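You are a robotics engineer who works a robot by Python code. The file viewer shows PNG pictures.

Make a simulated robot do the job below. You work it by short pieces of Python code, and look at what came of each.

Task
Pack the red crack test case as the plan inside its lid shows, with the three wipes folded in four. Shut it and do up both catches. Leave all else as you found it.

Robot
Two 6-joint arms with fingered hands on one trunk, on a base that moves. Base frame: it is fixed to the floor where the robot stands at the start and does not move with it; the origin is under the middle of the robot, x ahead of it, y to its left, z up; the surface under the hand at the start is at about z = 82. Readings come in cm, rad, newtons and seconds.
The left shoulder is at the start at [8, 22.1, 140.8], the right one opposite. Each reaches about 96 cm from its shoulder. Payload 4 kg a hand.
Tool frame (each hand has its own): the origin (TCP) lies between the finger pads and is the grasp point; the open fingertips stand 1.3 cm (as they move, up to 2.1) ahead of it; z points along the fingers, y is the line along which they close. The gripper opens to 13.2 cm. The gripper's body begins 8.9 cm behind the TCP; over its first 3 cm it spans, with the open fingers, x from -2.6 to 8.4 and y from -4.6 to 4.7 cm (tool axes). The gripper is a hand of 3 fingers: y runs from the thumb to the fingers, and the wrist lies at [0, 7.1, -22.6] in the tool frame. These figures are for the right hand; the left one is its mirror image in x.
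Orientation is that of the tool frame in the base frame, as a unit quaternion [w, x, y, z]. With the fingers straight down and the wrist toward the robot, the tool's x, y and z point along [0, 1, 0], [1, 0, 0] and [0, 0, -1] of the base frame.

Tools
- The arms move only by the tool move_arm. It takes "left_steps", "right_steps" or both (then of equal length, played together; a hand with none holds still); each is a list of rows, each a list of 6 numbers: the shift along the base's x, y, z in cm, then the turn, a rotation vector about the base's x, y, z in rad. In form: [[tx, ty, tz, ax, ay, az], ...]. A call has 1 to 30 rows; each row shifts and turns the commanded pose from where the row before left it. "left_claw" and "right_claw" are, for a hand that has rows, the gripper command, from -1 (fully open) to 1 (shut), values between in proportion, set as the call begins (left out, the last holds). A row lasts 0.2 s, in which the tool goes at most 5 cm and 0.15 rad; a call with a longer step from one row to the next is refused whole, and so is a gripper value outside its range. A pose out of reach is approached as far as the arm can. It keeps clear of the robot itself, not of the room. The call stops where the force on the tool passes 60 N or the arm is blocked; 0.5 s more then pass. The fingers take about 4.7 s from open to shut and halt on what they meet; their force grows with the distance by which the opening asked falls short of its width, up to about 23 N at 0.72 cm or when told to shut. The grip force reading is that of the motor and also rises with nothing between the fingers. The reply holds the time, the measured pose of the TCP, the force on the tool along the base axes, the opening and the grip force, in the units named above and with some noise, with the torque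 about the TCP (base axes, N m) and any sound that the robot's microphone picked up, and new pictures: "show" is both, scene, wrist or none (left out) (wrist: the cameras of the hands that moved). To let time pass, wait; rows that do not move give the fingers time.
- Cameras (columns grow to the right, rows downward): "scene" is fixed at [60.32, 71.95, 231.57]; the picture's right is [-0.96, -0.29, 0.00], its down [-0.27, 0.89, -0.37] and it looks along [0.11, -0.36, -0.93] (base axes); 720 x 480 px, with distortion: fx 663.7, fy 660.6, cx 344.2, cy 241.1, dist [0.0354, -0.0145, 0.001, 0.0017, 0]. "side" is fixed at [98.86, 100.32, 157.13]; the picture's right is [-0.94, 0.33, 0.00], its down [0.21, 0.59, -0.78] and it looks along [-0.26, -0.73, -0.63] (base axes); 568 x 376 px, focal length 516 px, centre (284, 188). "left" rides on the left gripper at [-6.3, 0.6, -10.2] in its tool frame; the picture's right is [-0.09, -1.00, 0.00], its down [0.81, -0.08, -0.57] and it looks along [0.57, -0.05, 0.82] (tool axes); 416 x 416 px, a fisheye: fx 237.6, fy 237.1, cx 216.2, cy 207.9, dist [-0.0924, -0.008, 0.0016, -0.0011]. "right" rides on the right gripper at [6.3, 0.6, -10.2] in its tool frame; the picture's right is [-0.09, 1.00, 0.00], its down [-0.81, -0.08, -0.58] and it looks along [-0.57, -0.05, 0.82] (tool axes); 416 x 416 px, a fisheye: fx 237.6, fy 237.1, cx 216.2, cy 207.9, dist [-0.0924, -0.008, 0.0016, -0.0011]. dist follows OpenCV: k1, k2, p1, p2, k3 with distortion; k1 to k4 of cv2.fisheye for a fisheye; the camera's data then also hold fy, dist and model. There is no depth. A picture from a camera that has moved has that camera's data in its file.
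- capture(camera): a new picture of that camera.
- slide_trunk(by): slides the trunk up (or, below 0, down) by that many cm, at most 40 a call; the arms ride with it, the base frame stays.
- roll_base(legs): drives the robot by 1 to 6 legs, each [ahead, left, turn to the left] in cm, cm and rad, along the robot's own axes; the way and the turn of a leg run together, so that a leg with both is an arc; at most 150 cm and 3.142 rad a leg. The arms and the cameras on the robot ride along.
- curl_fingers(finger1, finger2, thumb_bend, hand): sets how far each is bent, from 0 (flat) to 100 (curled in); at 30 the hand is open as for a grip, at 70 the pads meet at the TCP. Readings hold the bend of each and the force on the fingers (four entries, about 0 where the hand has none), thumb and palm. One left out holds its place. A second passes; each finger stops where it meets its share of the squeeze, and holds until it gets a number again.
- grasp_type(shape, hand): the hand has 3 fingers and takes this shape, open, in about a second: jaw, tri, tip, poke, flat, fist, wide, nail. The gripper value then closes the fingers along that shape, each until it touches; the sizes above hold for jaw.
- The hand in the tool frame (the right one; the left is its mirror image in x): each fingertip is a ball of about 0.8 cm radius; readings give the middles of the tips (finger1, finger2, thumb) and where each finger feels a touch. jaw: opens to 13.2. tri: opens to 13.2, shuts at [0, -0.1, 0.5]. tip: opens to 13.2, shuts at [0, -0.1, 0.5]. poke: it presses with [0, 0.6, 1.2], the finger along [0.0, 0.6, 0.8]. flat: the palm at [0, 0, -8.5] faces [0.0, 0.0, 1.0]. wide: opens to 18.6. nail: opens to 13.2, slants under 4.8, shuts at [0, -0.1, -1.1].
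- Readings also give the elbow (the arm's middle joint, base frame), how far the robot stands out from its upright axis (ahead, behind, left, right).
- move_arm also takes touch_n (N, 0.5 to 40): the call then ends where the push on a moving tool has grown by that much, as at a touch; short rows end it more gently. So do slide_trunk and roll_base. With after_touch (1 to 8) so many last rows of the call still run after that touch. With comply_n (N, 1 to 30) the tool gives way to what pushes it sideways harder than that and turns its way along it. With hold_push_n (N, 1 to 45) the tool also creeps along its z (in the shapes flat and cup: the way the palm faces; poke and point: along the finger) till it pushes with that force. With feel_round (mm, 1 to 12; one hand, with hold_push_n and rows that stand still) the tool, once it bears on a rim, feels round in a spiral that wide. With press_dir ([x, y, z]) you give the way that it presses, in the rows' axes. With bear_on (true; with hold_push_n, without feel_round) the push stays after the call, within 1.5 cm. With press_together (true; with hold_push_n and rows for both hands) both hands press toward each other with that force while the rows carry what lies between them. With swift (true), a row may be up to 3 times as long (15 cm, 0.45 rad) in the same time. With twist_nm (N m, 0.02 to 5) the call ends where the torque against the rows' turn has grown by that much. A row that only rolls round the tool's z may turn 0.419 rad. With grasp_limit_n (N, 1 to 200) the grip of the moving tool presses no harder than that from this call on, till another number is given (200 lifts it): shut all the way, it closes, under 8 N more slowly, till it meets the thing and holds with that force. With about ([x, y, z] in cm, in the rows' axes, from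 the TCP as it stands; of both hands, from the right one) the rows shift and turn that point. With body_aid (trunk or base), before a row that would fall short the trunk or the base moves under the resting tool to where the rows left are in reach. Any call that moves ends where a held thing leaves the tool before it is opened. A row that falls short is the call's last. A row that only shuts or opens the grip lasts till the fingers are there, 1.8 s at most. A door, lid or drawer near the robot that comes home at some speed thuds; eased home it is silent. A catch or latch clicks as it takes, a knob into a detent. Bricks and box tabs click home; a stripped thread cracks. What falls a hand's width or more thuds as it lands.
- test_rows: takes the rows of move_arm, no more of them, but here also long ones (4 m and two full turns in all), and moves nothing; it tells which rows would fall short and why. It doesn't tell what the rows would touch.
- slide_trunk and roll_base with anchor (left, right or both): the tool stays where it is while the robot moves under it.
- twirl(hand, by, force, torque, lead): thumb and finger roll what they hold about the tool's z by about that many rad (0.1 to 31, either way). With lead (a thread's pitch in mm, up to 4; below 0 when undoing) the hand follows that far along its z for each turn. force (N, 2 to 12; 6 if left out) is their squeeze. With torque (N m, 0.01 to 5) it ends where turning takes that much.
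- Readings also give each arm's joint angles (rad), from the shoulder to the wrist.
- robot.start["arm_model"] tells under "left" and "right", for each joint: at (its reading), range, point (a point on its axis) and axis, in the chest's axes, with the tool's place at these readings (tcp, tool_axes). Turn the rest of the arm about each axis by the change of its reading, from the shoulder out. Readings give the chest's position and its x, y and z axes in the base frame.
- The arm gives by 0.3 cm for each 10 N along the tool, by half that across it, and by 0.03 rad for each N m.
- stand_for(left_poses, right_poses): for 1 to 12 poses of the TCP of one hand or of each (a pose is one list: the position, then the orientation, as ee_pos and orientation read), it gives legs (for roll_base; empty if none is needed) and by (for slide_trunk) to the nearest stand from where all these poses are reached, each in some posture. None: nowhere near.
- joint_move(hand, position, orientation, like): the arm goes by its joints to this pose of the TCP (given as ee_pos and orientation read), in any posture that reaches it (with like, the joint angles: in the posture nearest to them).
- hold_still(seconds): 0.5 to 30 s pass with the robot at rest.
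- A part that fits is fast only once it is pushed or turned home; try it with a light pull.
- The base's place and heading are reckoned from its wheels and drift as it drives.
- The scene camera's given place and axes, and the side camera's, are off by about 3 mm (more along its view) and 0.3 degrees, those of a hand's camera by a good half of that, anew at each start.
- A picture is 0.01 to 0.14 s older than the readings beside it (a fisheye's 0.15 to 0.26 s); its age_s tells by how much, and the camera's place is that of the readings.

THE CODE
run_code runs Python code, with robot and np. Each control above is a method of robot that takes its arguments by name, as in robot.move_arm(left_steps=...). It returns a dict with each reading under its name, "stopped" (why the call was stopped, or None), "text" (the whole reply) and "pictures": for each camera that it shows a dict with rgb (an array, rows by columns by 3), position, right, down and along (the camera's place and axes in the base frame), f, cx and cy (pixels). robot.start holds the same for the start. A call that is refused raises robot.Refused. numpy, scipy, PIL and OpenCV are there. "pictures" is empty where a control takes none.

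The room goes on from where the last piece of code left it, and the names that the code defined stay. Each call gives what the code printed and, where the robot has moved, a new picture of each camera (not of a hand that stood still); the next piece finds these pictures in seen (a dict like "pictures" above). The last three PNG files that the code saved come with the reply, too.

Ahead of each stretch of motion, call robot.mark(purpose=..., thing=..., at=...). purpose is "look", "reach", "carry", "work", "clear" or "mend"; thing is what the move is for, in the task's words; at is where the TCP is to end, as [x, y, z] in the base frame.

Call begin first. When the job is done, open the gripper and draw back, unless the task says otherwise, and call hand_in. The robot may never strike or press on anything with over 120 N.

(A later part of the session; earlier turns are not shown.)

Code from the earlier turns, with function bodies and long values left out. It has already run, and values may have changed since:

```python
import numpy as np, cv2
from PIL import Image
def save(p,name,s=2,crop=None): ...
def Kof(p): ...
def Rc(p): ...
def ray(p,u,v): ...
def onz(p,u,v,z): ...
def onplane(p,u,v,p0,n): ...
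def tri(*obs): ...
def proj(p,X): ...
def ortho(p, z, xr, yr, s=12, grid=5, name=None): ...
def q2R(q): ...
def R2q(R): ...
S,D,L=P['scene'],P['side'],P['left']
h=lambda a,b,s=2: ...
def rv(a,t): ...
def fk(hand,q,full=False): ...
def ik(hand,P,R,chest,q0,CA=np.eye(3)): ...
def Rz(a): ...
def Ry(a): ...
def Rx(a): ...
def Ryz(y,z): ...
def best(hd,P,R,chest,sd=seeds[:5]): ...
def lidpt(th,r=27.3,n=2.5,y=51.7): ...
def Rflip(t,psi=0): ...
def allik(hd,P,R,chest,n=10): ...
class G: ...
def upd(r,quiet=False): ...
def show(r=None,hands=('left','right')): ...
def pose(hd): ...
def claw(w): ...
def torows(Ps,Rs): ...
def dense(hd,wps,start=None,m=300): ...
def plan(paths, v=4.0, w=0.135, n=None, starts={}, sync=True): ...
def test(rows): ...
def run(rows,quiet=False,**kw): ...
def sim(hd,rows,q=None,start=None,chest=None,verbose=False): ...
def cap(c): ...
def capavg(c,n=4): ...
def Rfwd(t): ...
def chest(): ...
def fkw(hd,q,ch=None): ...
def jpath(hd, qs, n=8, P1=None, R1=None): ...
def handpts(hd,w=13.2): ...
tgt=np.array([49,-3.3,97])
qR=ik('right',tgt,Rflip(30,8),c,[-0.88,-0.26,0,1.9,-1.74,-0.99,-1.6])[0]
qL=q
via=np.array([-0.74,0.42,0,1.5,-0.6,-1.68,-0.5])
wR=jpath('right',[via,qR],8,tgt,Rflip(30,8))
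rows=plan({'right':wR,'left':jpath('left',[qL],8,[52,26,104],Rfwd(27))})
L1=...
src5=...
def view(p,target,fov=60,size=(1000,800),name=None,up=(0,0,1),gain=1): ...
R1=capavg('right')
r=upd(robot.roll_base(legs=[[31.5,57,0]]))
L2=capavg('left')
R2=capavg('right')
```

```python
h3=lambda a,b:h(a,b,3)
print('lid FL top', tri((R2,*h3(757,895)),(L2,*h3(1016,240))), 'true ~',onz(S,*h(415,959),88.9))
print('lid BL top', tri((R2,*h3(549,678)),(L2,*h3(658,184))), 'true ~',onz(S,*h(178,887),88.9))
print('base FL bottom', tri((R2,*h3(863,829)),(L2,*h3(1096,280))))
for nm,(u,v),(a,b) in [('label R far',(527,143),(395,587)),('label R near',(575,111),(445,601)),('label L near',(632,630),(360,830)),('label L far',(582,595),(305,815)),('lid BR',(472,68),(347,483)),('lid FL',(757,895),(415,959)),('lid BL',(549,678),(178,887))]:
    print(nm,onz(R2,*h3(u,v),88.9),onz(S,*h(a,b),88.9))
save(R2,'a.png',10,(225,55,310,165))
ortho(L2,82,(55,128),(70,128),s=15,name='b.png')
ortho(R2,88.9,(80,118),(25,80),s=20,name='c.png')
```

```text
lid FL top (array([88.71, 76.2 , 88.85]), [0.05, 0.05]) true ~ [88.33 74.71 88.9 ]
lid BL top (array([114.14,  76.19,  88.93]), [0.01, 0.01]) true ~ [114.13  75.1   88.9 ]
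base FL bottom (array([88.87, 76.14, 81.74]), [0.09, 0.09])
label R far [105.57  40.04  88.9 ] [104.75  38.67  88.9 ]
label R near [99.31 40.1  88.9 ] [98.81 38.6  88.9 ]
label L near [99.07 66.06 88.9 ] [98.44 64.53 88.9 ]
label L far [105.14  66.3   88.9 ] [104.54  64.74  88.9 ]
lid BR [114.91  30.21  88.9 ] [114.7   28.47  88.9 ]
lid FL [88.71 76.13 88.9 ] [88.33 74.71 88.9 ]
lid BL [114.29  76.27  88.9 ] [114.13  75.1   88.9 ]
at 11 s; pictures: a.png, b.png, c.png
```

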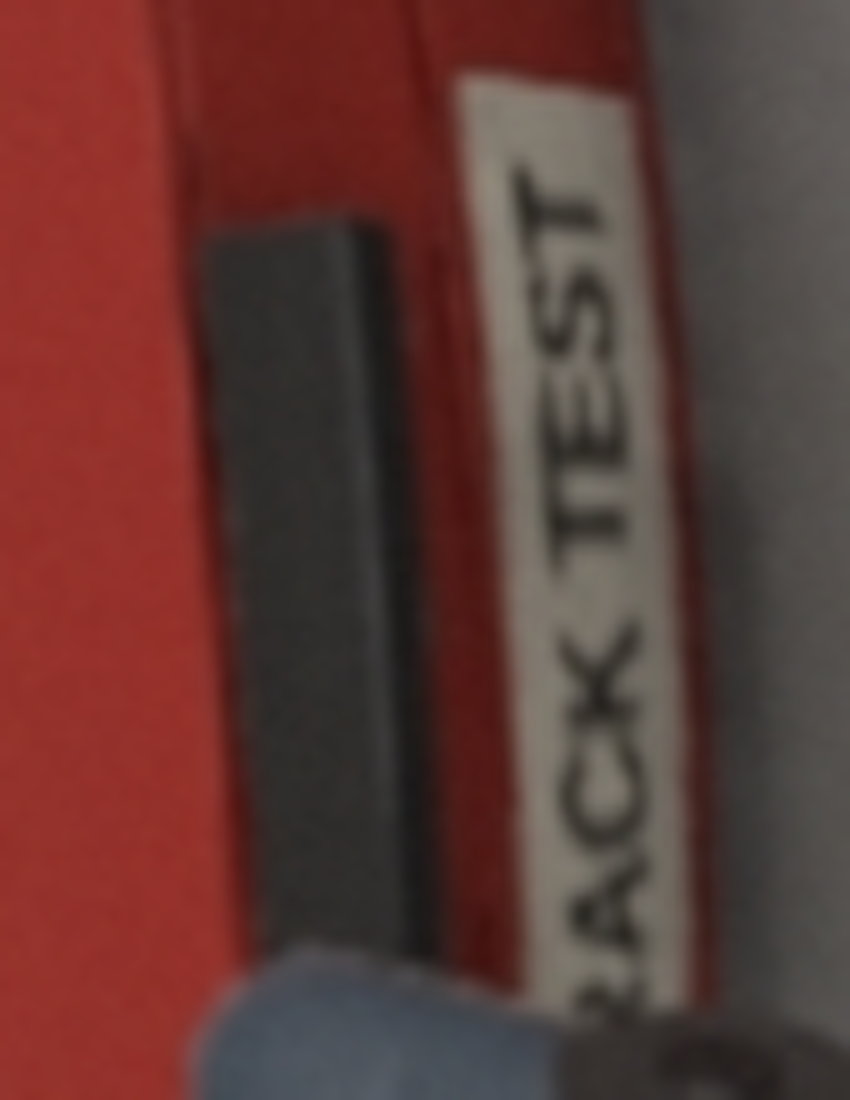

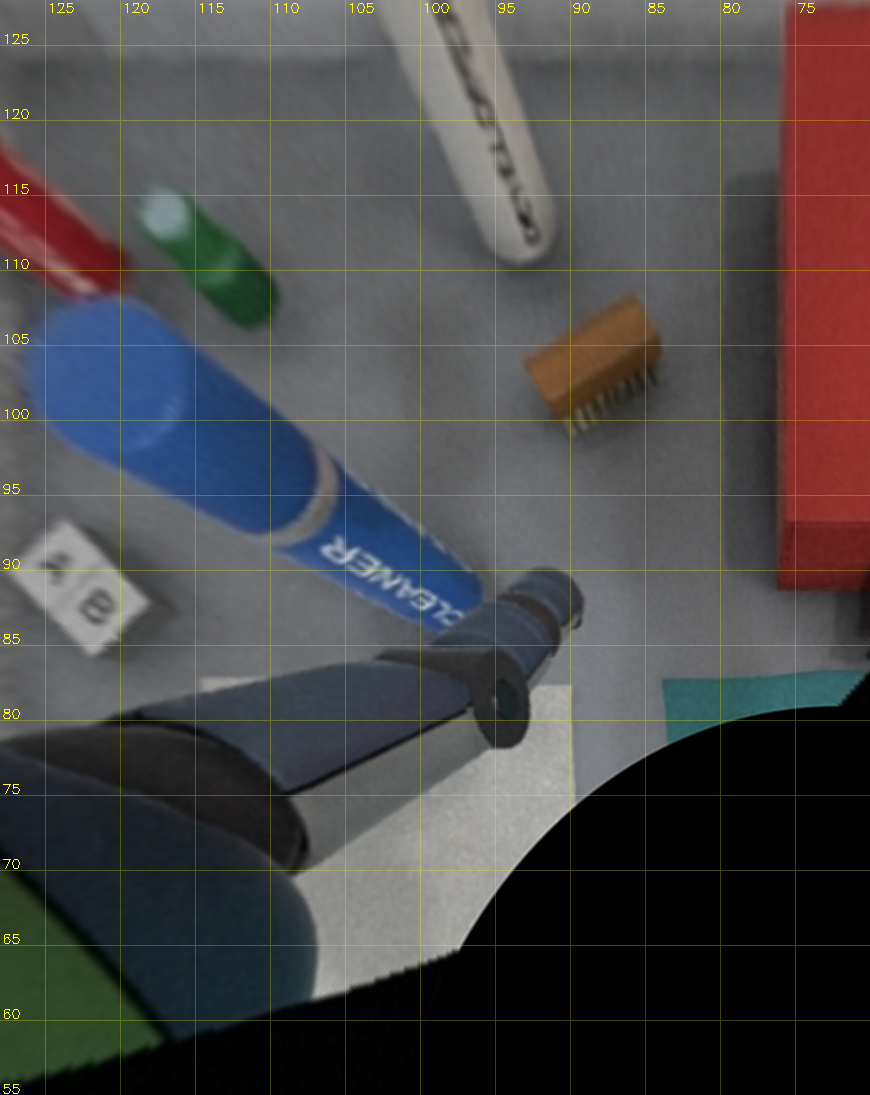

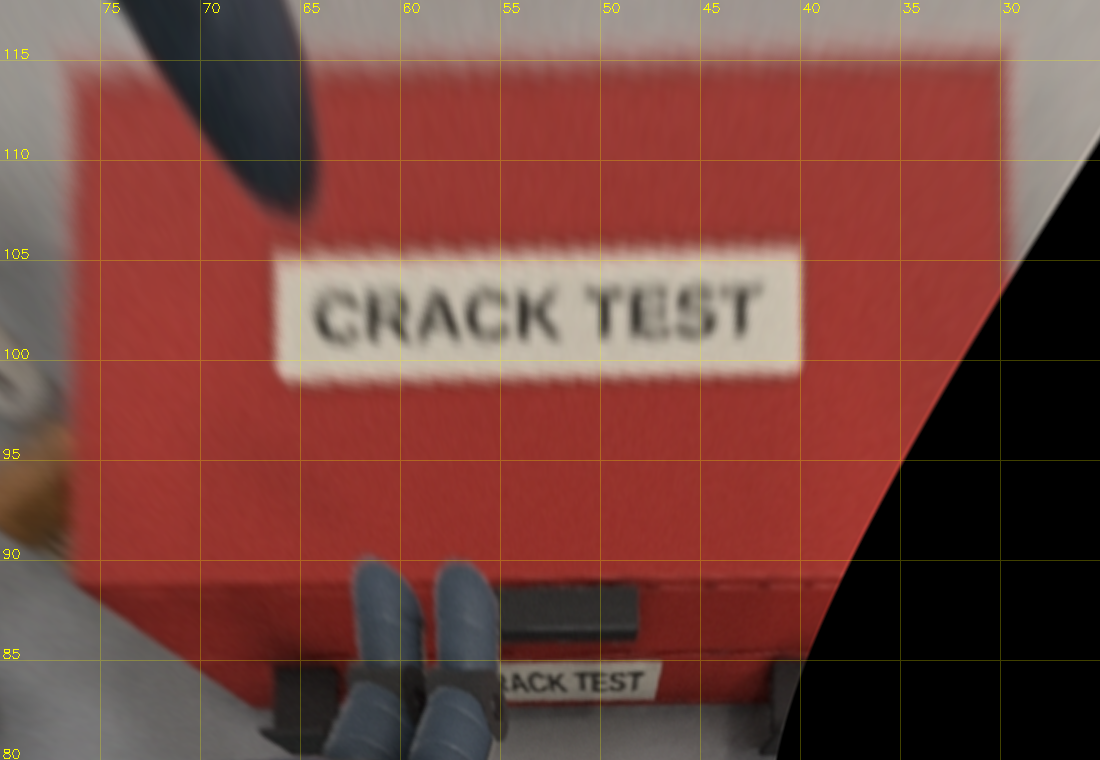

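```python
c10=lambda u,v:(225+(u+.5)/10-.5,55+(v+.5)/10-.5)
fp=([88.9,53,85],[1,0.008,0])
print('lid top edge',onplane(R2,*c10(160,100),*fp),'tab root',onplane(R2,*c10(203,235),*fp),'seam',onplane(R2,*c10(418,50),*fp),'bottom',onplane(R2,*c10(640,50),*fp))
pr=onplane(R2,*c10(203,235),*fp); pt=onz(R2,*c10(345,212),pr[2]); print('tab tip top',pt,'tab tip bottom',onplane(R2,*c10(392,218),pt,[1,0,0]))
# finger joints in the tool frame from the hand camera
P,R=pose('right'); print(G.last['right_fingertips'],G.last['right_bend'])
for nm,uv,x in [('f tip',(778,492),1.2),('f dip',(888,487),2.0),('f pip',(1040,598),2.1),('f base',(1015,1000),1.2),('t tip',(523,572),0),('t ip',(445,635),0),('t mp',(268,725),.9),('t base',(340,1060),0)]:
    X=onplane(R2,*h3(*uv),P+R[:,0]*x,R[:,0]); print(nm,R.T@(X-P))
```

```text
lid top edge [88.95 46.65 88.99] tab root [88.94 48.09 88.67] seam [88.96 45.78 85.63] bottom [88.96 45.29 82.16]
tab tip top [86.83 48.04 88.67] tab tip bottom [86.83 48.07 88.13]
[[1.2, 2.36, 0.49], [-1.17, 2.3, 0.48], [0.0, -2.43, 0.43]] [61.0, 61.0, 61.0]
f tip [1.2  2.21 0.52]
f dip [ 2.    3.6  -1.19]
f pip [ 2.1   4.54 -4.43]
f base [ 1.2   2.9  -8.59]
t tip [-0.   -2.35  0.58]
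t ip [-0.   -3.42 -1.22]
t mp [ 0.9  -5.13 -4.32]
t base [ 0.   -3.2  -8.54]
at 11 s; pictures: none, as the robot has not moved
```

```python
HG=np.array([114.7,53.1,85.6])
def lidP(th,r,n,y=None):
    a=np.radians(th); return np.array([HG[0]-r*np.cos(a)+n*np.sin(a),HG[1] if y is None else y,HG[2]+r*np.sin(a)+n*np.cos(a)])
def lidpose(th,t,w,r=27.0,n=1.7,psi=8):
    R=Rflip(t,psi); return lidP(th,r,n)-R@np.array([0,w/2+.8,.5]),R
Pg,Rg=lidpose(0,35,1.5,27.05,1.6); print(Pg)
rows=plan({'right':[(Pg+[-4.5,.3,2.0],Rg),(Pg+[-2.2,0,0],Rg),(Pg,Rg)]},v=2.5)
q=sim('right',rows['right'])
arc=[lidpose(th,35+30*th/95,1.5) for th in np.arange(5,101,5)]
sim('right',plan({'right':arc},starts={'right':(Pg,Rg)})['right'],q,(Pg,Rg))
robot.mark(purpose='reach',thing='lid tab of the red crack test case',at=list(Pg))
run(rows)
R3=capavg('right'); save(R3,'a.png',3)
```

```text
[88.13 53.17 88.75]
sim right end q [-0.66 -0.12  0.    1.58 -1.81 -0.79 -1.41] marg 0.69 err 0.00 jump 0.08
sim right end q [-0.29  1.16  0.    0.55 -0.57 -0.72 -2.64] marg 0.21 err 0.00 jump 0.32
t 13.2 stopped None base [32.41, 57.88, -0.003] chest [32.09, 58.33, 140.76]
  left [83.84, 84.14, 104.15] y [ 0.45 -0.    0.89] z [ 0.89 -0.01 -0.45] F [2.1, 1.7, -0.8] w 13.19 gf 0.2 ff [0.1, 0.0, 0.0, 0.1, 0.1, 0.0] q [ 0.14 -0.17  0.    2.38  0.06 -1.82 -0.12]
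  right [88.07, 53.13, 88.81] y [-0.57 -0.   -0.82] z [ 0.81 -0.14 -0.57] F [-5.6, -5.6, 2.9] w 2.95 gf 0.1 ff [0.0, 0.0, 0.1, 0.1, 0.1, 0.0] q [-0.67 -0.13  0.    1.6  -1.8  -0.8  -1.42]
at 13 s; pictures: scene, right, side, a.png
```

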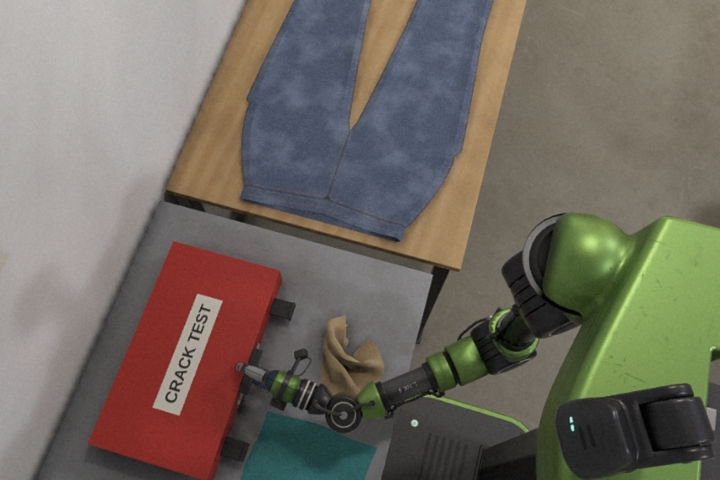

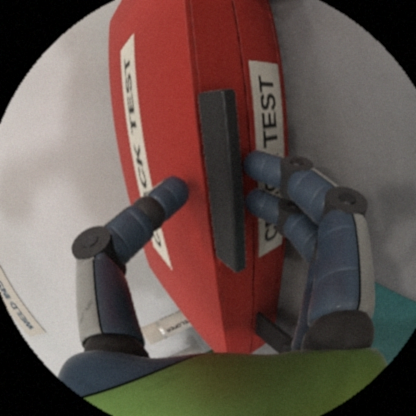

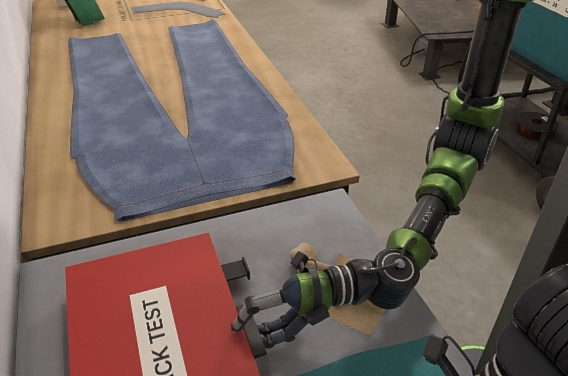

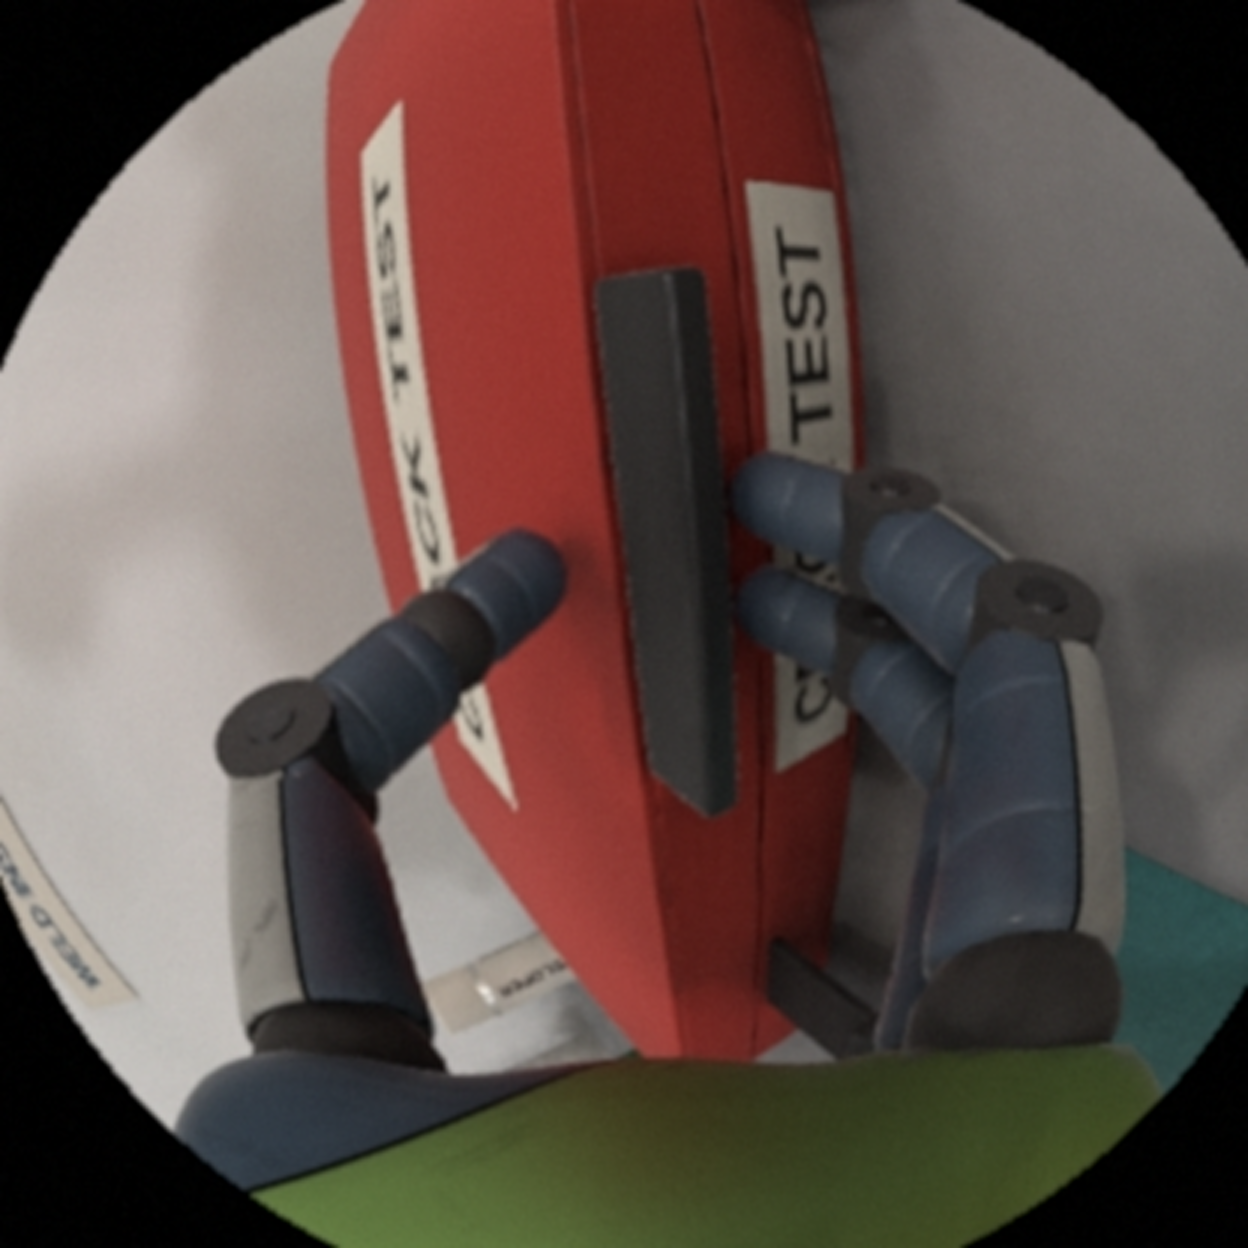

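```python
a=tri((R3,*h3(668,268)),(R2,*c10(345,212))); b=tri((R3,*h3(598,283)),(R2,*c10(203,235))); c_=tri((R3,*h3(703,270)),(R2,*c10(392,218)))
print(a,b,c_, tri((R3,*h3(746,181)),(R2,*c10(455,75))))
ok=abs(a[0][0]-86.8)<0.5 and abs(c_[0][2]-88.1)<0.5
if ok:
    robot.mark(purpose='work',thing='lid of the red crack test case',at=list(lidpose(45,49,1.5)[0]))
    arc=[lidpose(th,35+30*th/95,1.5) for th in np.arange(5,46,5)]
    rows=plan({'right':arc},v=2.6)
    rows['right']=[[0]*6]*2+rows['right']
    run(rows,right_claw=claw(1.5),grasp_limit_n=8)
    R4=capavg('right',2); save(R4,'a.png',3)
```

```text
(array([86.11, 48.08, 89.33]), [0.07, 0.07]) (array([88.62, 48.1 , 88.93]), [0.03, 0.03]) (array([86.59, 48.07, 88.39]), [0.05, 0.05]) (array([84.89, 46.94, 89.  ]), [0.02, 0.02])
at 13 s; pictures: none, as the robot has not moved
```

```python
for nm,uv in [('lid top',(575,150)),('root R',(598,283)),('root L',(652,770)),('seam',(722,130)),('seam2',(762,900)),('bottom',(842,130))]: print(nm,onplane(R3,*h3(*uv),*fp))
print(onz(R3,*h3(668,268),88.67),onz(R3,*h3(712,817),88.67),onplane(R3,*h3(703,270),[86.83,0,0],[1,0,0]),onplane(R3,*h3(736,806),[86.8,0,0],[1,0,0]))
P,R=pose('right'); print(P+np.array(G.last['right_fingertips'])@R.T)
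```

```text
lid top [88.96 45.51 88.93]
root R [88.94 48.06 88.76]
root L [88.86 57.73 88.79]
seam [88.97 44.83 85.69]
seam2 [88.81 64.43 85.65]
bottom [88.97 44.14 81.99]
[87.09 47.97 88.67] [86.98 57.86 88.67] [86.83 48.03 88.24] [86.8  57.72 88.21]
[[86.97 51.87 86.7 ]
 [87.28 54.22 86.56]
 [89.81 53.07 90.56]]
at 13 s; pictures: none, as the robot has not moved
```

```python
robot.mark(purpose='work',thing='lid of the red crack test case',at=list(lidpose(45,49,1.5)[0]))
arc=[lidpose(th,35+30*th/95,1.5,26.9,1.75) for th in np.arange(5,46,5)]
rows=plan({'right':arc},v=2.6)
rows['right']=[[0]*6]*2+rows['right']
run(rows,right_claw=claw(1.5),grasp_limit_n=8)
R4=capavg('right',2); save(R4,'a.png',3)
```

```text
t 16.3 stopped stopped in row 7 (right hand): the held thing left the tool; the commanded pose is now the measured one base [32.42, 57.88, -0.003] chest [32.07, 58.32, 140.76]
  left [83.85, 84.14, 104.14] y [ 0.45 -0.    0.89] z [ 0.89 -0.01 -0.45] F [1.7, 1.9, -0.6] w 13.19 gf 0.0 ff [0.0, 0.0, 0.1, 0.1, 0.0, 0.1] q [ 0.14 -0.17  0.    2.38  0.06 -1.82 -0.12]
  right [90.71, 53.16, 98.36] y [-0.67 -0.   -0.74] z [ 0.74 -0.13 -0.66] F [-8.3, -5.8, 0.6] w 1.41 gf 0.1 ff [1.5, 2.8, 0.0, 0.1, 0.0, 0.0] q [-0.6  -0.06  0.    1.89 -1.23 -0.74 -2.09]
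  > right_touch: [[1.2, 0.9, 0.27], [-1.52, 1.45, 1.41], -]
at 16 s; pictures: scene, right, side, a.png
```

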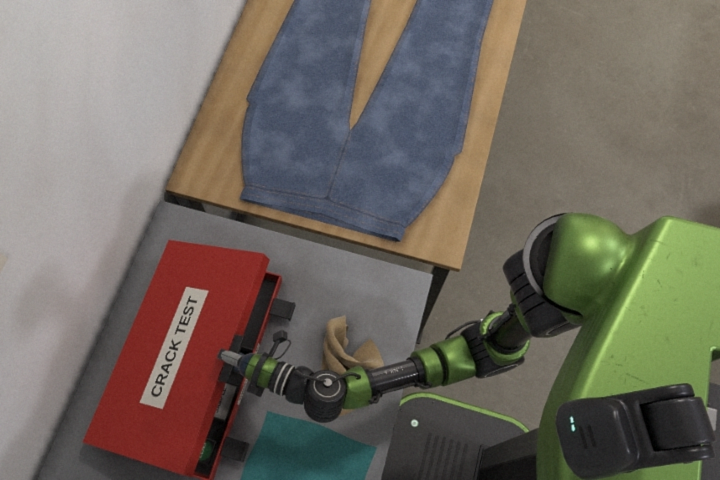

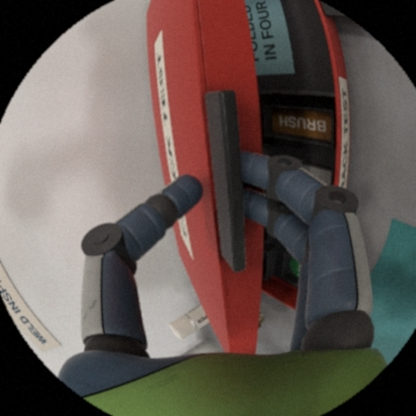

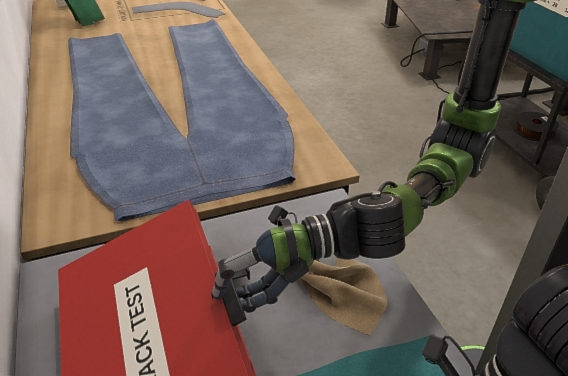

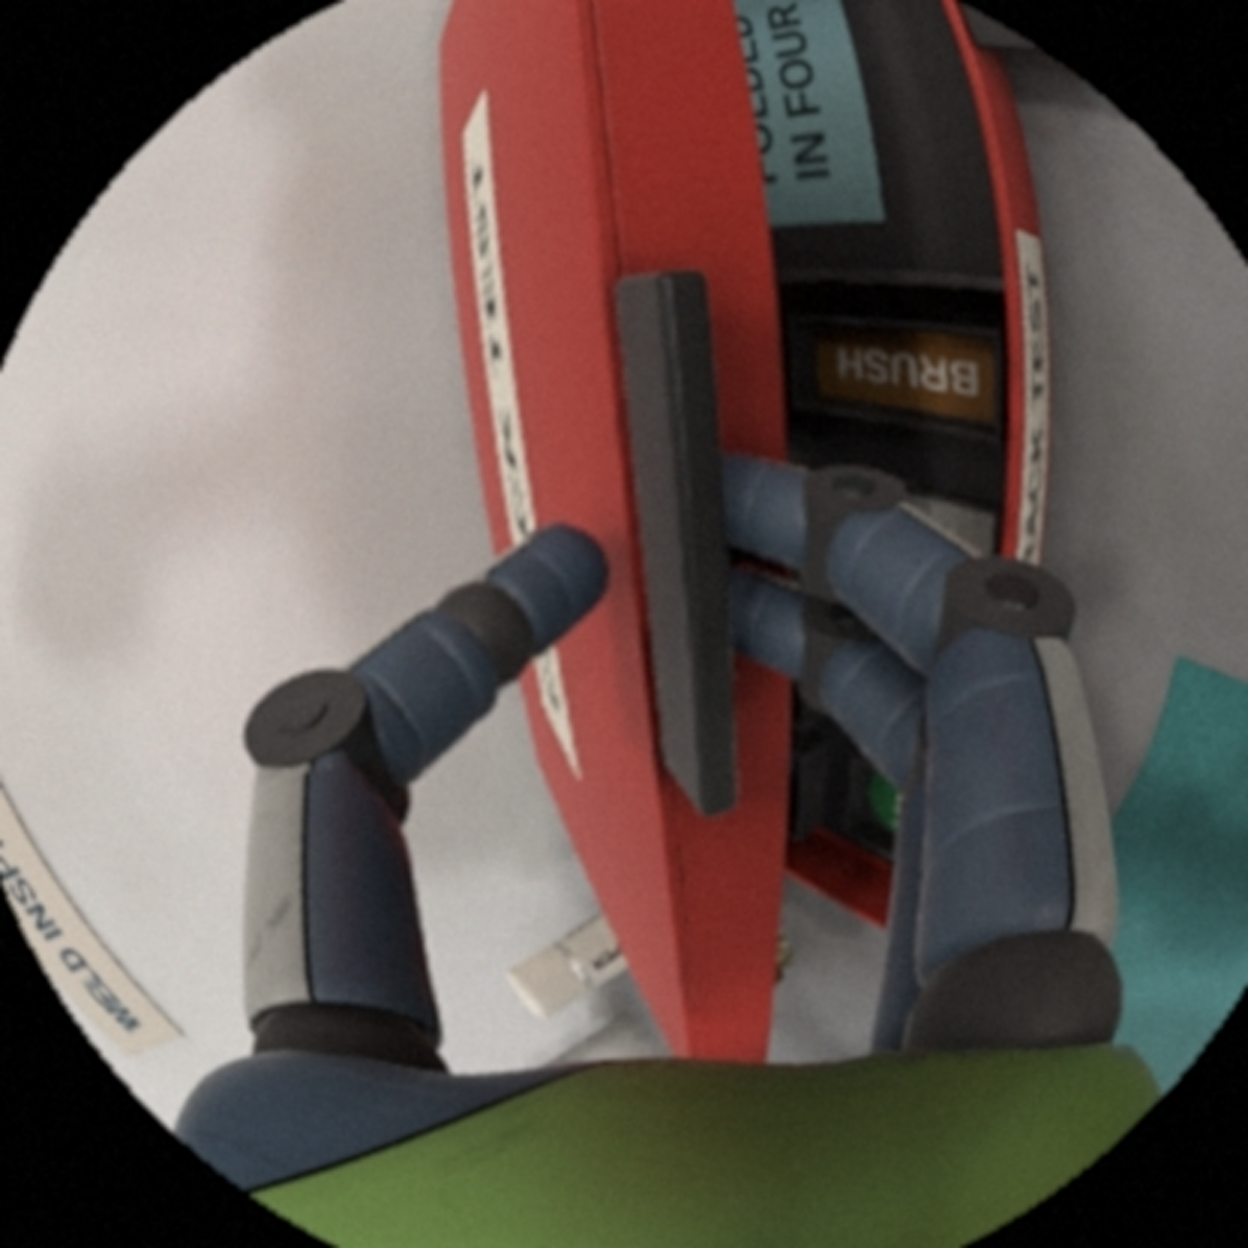

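```python
arc=[lidpose(th,35+30*th/95,1.4,27.05,1.75) for th in np.arange(25,71,5)]
robot.mark(purpose='work',thing='lid of the red crack test case',at=list(arc[-1][0]))
rows=plan({'right':arc},v=3)
run(rows)
R4=capavg('right',2); save(R4,'a.png',3)
```

```text
t 18.7 stopped None base [32.42, 57.88, -0.003] chest [32.13, 58.35, 140.76]
  left [83.79, 84.15, 104.17] y [ 0.45 -0.    0.89] z [ 0.89 -0.01 -0.45] F [1.6, 1.6, -0.2] w 13.19 gf 0.0 ff [0.0, 0.1, 0.0, 0.0, 0.0, 0.1] q [ 0.14 -0.17  0.    2.39  0.06 -1.82 -0.12]
  right [108.13, 53.25, 112.96] y [-0.84 -0.   -0.55] z [ 0.54 -0.14 -0.83] F [-5.7, -5.9, 4.8] w 1.34 gf 0.1 ff [0.0, 2.7, 0.0, 0.0, 0.1, 0.1] q [-0.38  0.58  0.    1.6  -0.56 -1.01 -2.79]
  > right_touch: [-, [-1.56, 1.26, 1.36], -]
at 19 s; pictures: scene, right, side, a.png
```

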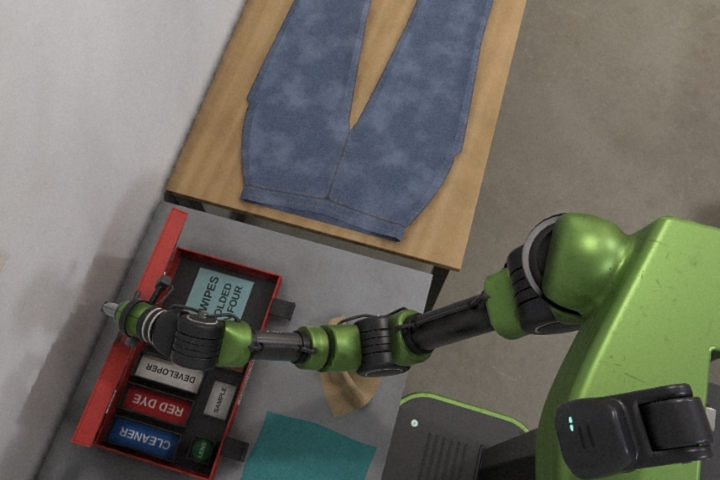

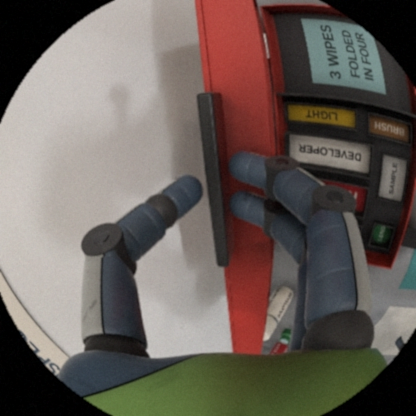

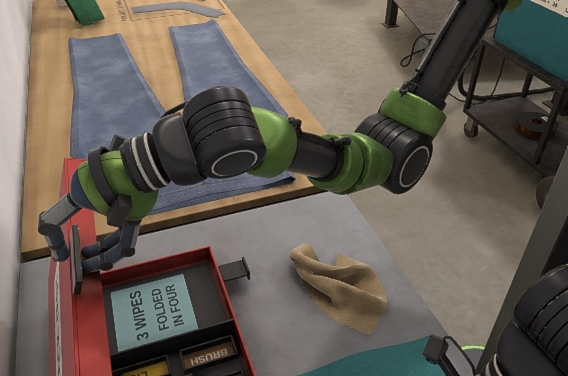

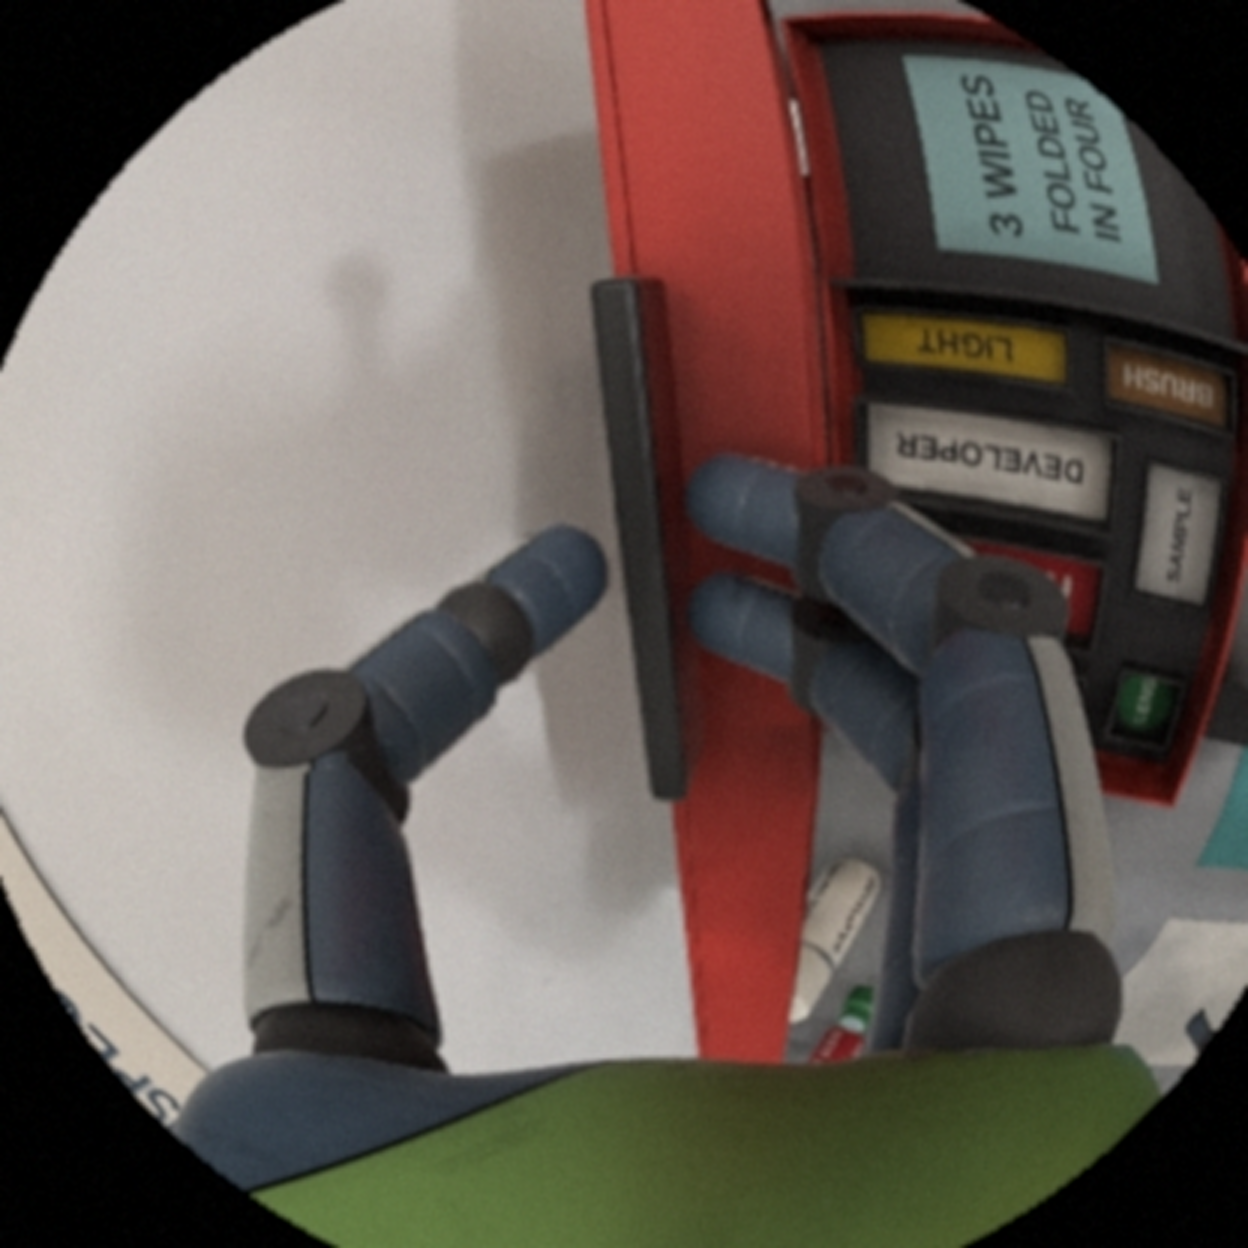

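```python
print('sign',tri((R2,*h3(202,898)),(L2,*h3(103,480))),tri((R2,*h3(152,912)),(L2,*h3(30,507))))
arc=[lidpose(th,35+30*th/95,1.3,27.15,1.75) for th in (75,80,85,90,94)]
robot.mark(purpose='work',thing='lid of the red crack test case',at=list(arc[-1][0]))
rows=plan({'right':arc},v=2)
run(rows,touch_n=5)
R5=capavg('right',2); save(R5,'a.png',3)
```

```text
sign (array([123.8 ,  93.21, 127.3 ]), [0.05, 0.05]) (array([123.36,  93.04, 134.83]), [0.47, 0.47])
t 23.9 stopped None base [32.41, 57.88, -0.003] chest [32.25, 58.38, 140.76]
  left [83.82, 84.17, 104.15] y [ 0.45 -0.    0.89] z [ 0.89 -0.01 -0.45] F [1.8, 1.6, -0.5] w 13.19 gf 0.1 ff [0.0, 0.1, 0.1, 0.1, 0.0, 0.1] q [ 0.15 -0.17  0.    2.39  0.06 -1.82 -0.12]
  right [119.51, 53.17, 113.64] y [-0.9   0.01 -0.43] z [ 0.42 -0.14 -0.9 ] F [1.0, 1.4, 2.8] w 1.43 gf 0.1 ff [0.1, 3.2, 0.0, 0.0, 0.1, 0.1] q [-0.31  0.97  0.    0.96 -0.51 -0.88 -2.75]
  > right_touch: [-, [-1.43, 1.85, 1.18], -]
at 24 s; pictures: scene, right, side, a.png
```

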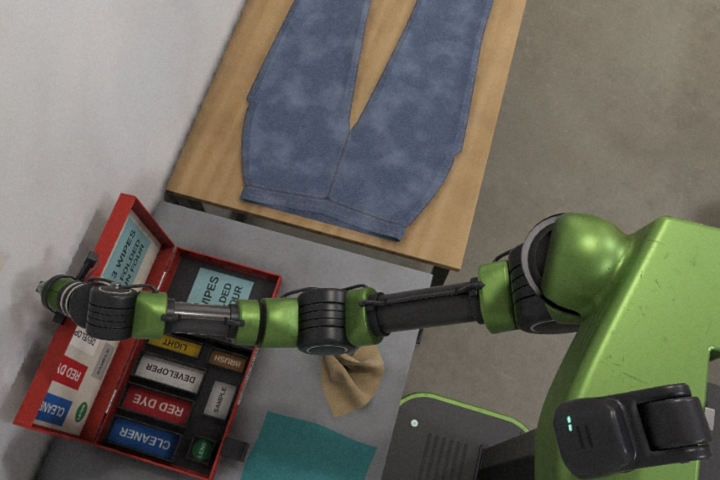

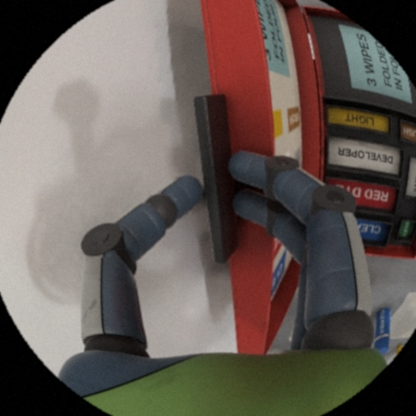

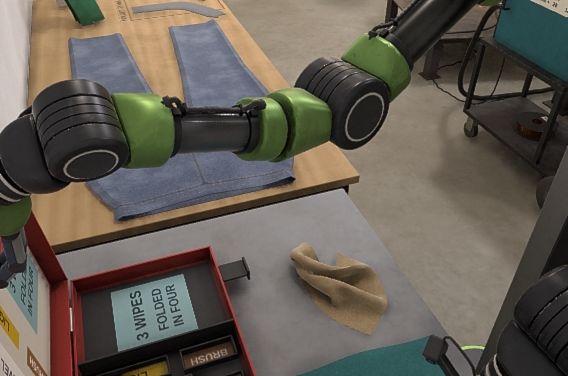

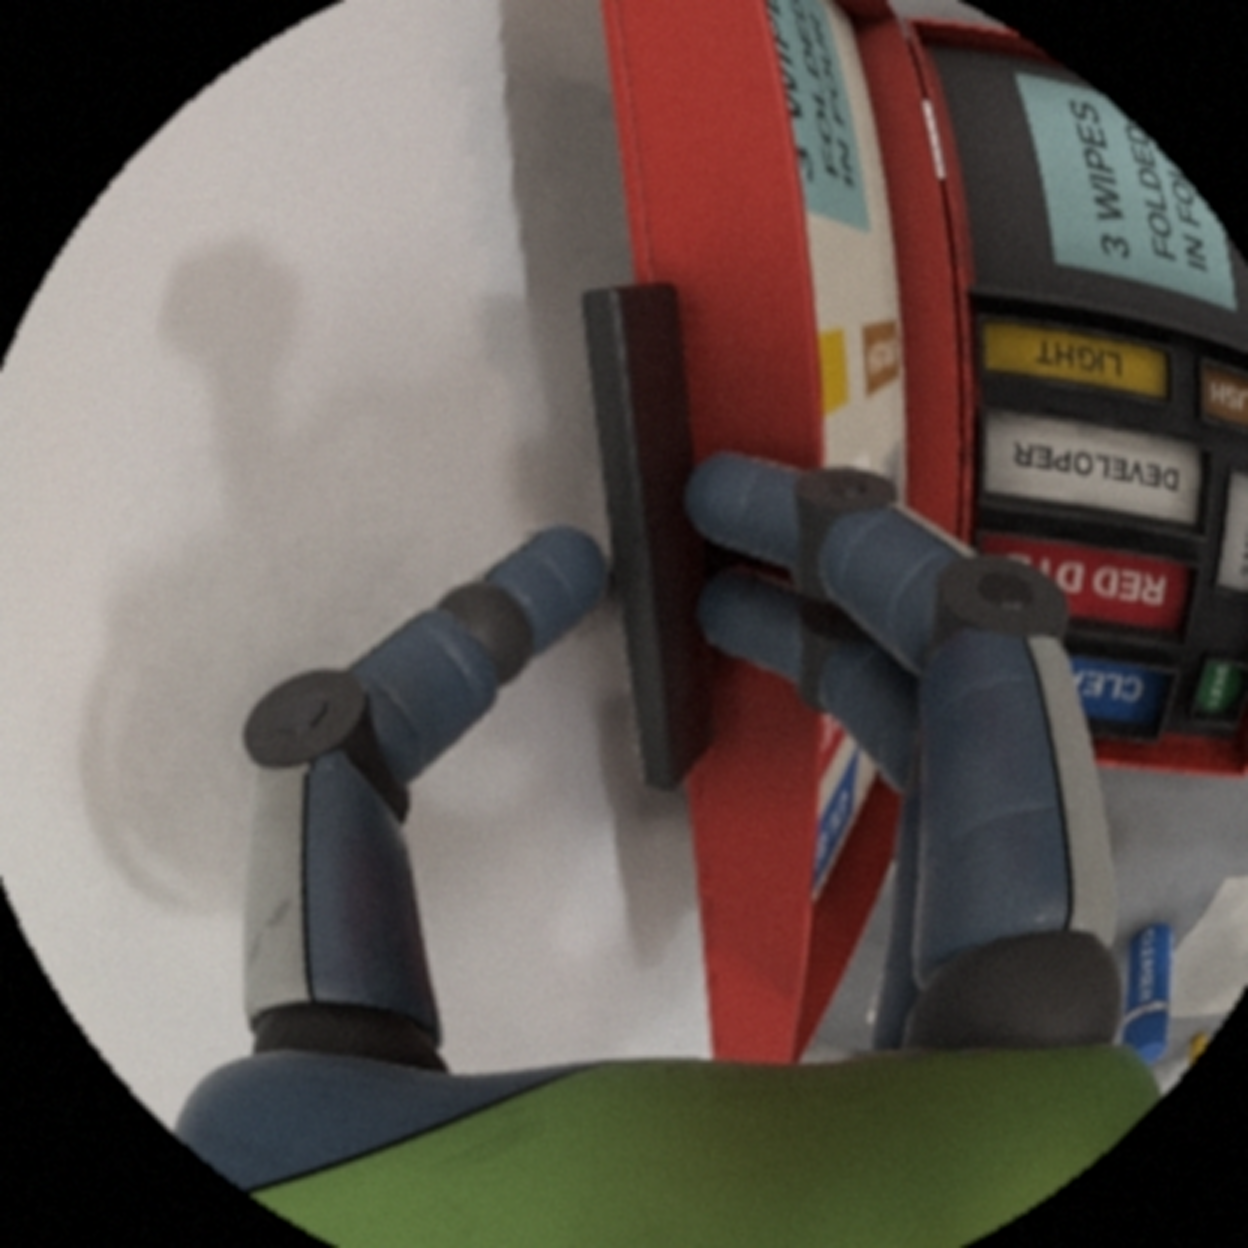

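```python
P,R=pose('right')
robot.mark(purpose='clear',thing='lid of the red crack test case',at=[88,47,112])
rows=plan({'right':[(P+[0,0,.8],R),(P+[-.3,0,3],R),(P+[-6,-1,4],Rflip(60,8)),([88,47,112],Rflip(48,12))]},v=3.5)
rows['right']=[[0,0,.15,0,0,0],[0,0,.25,0,0,0]]+rows['right']
sim('right',rows['right'])
run(rows)
R6=capavg('right'); S6=capavg('scene'); D6=capavg('side'); save(R6,'a.png',3); save(S6,'b.png',4,(0,170,300,480)); save(D6,'c.png',4,(0,176,300,376))
```

```text
sim right end q [-0.5   0.03  0.    2.3  -0.77 -1.07 -2.76] marg 0.11 err 0.00 jump 0.24
t 27.5 stopped None base [32.41, 57.88, -0.003] chest [32.11, 58.32, 140.76]
  left [83.86, 84.13, 104.14] y [ 0.45 -0.    0.89] z [ 0.89 -0.01 -0.45] F [1.9, 1.9, -0.3] w 13.19 gf 0.1 ff [0.1, 0.1, 0.1, 0.0, 0.0, 0.0] q [ 0.14 -0.17  0.    2.38  0.06 -1.82 -0.12]
  right [87.97, 46.96, 112.31] y [-0.74  0.   -0.67] z [ 0.65 -0.21 -0.73] F [-0.2, 0.3, 0.4] w 1.34 gf 0.1 ff [0.1, 0.0, 0.1, 0.0, 0.0, 0.1] q [-0.51  0.02  0.    2.31 -0.78 -1.08 -2.76]
at 28 s; pictures: scene, right, side, a.png, b.png, c.png
```

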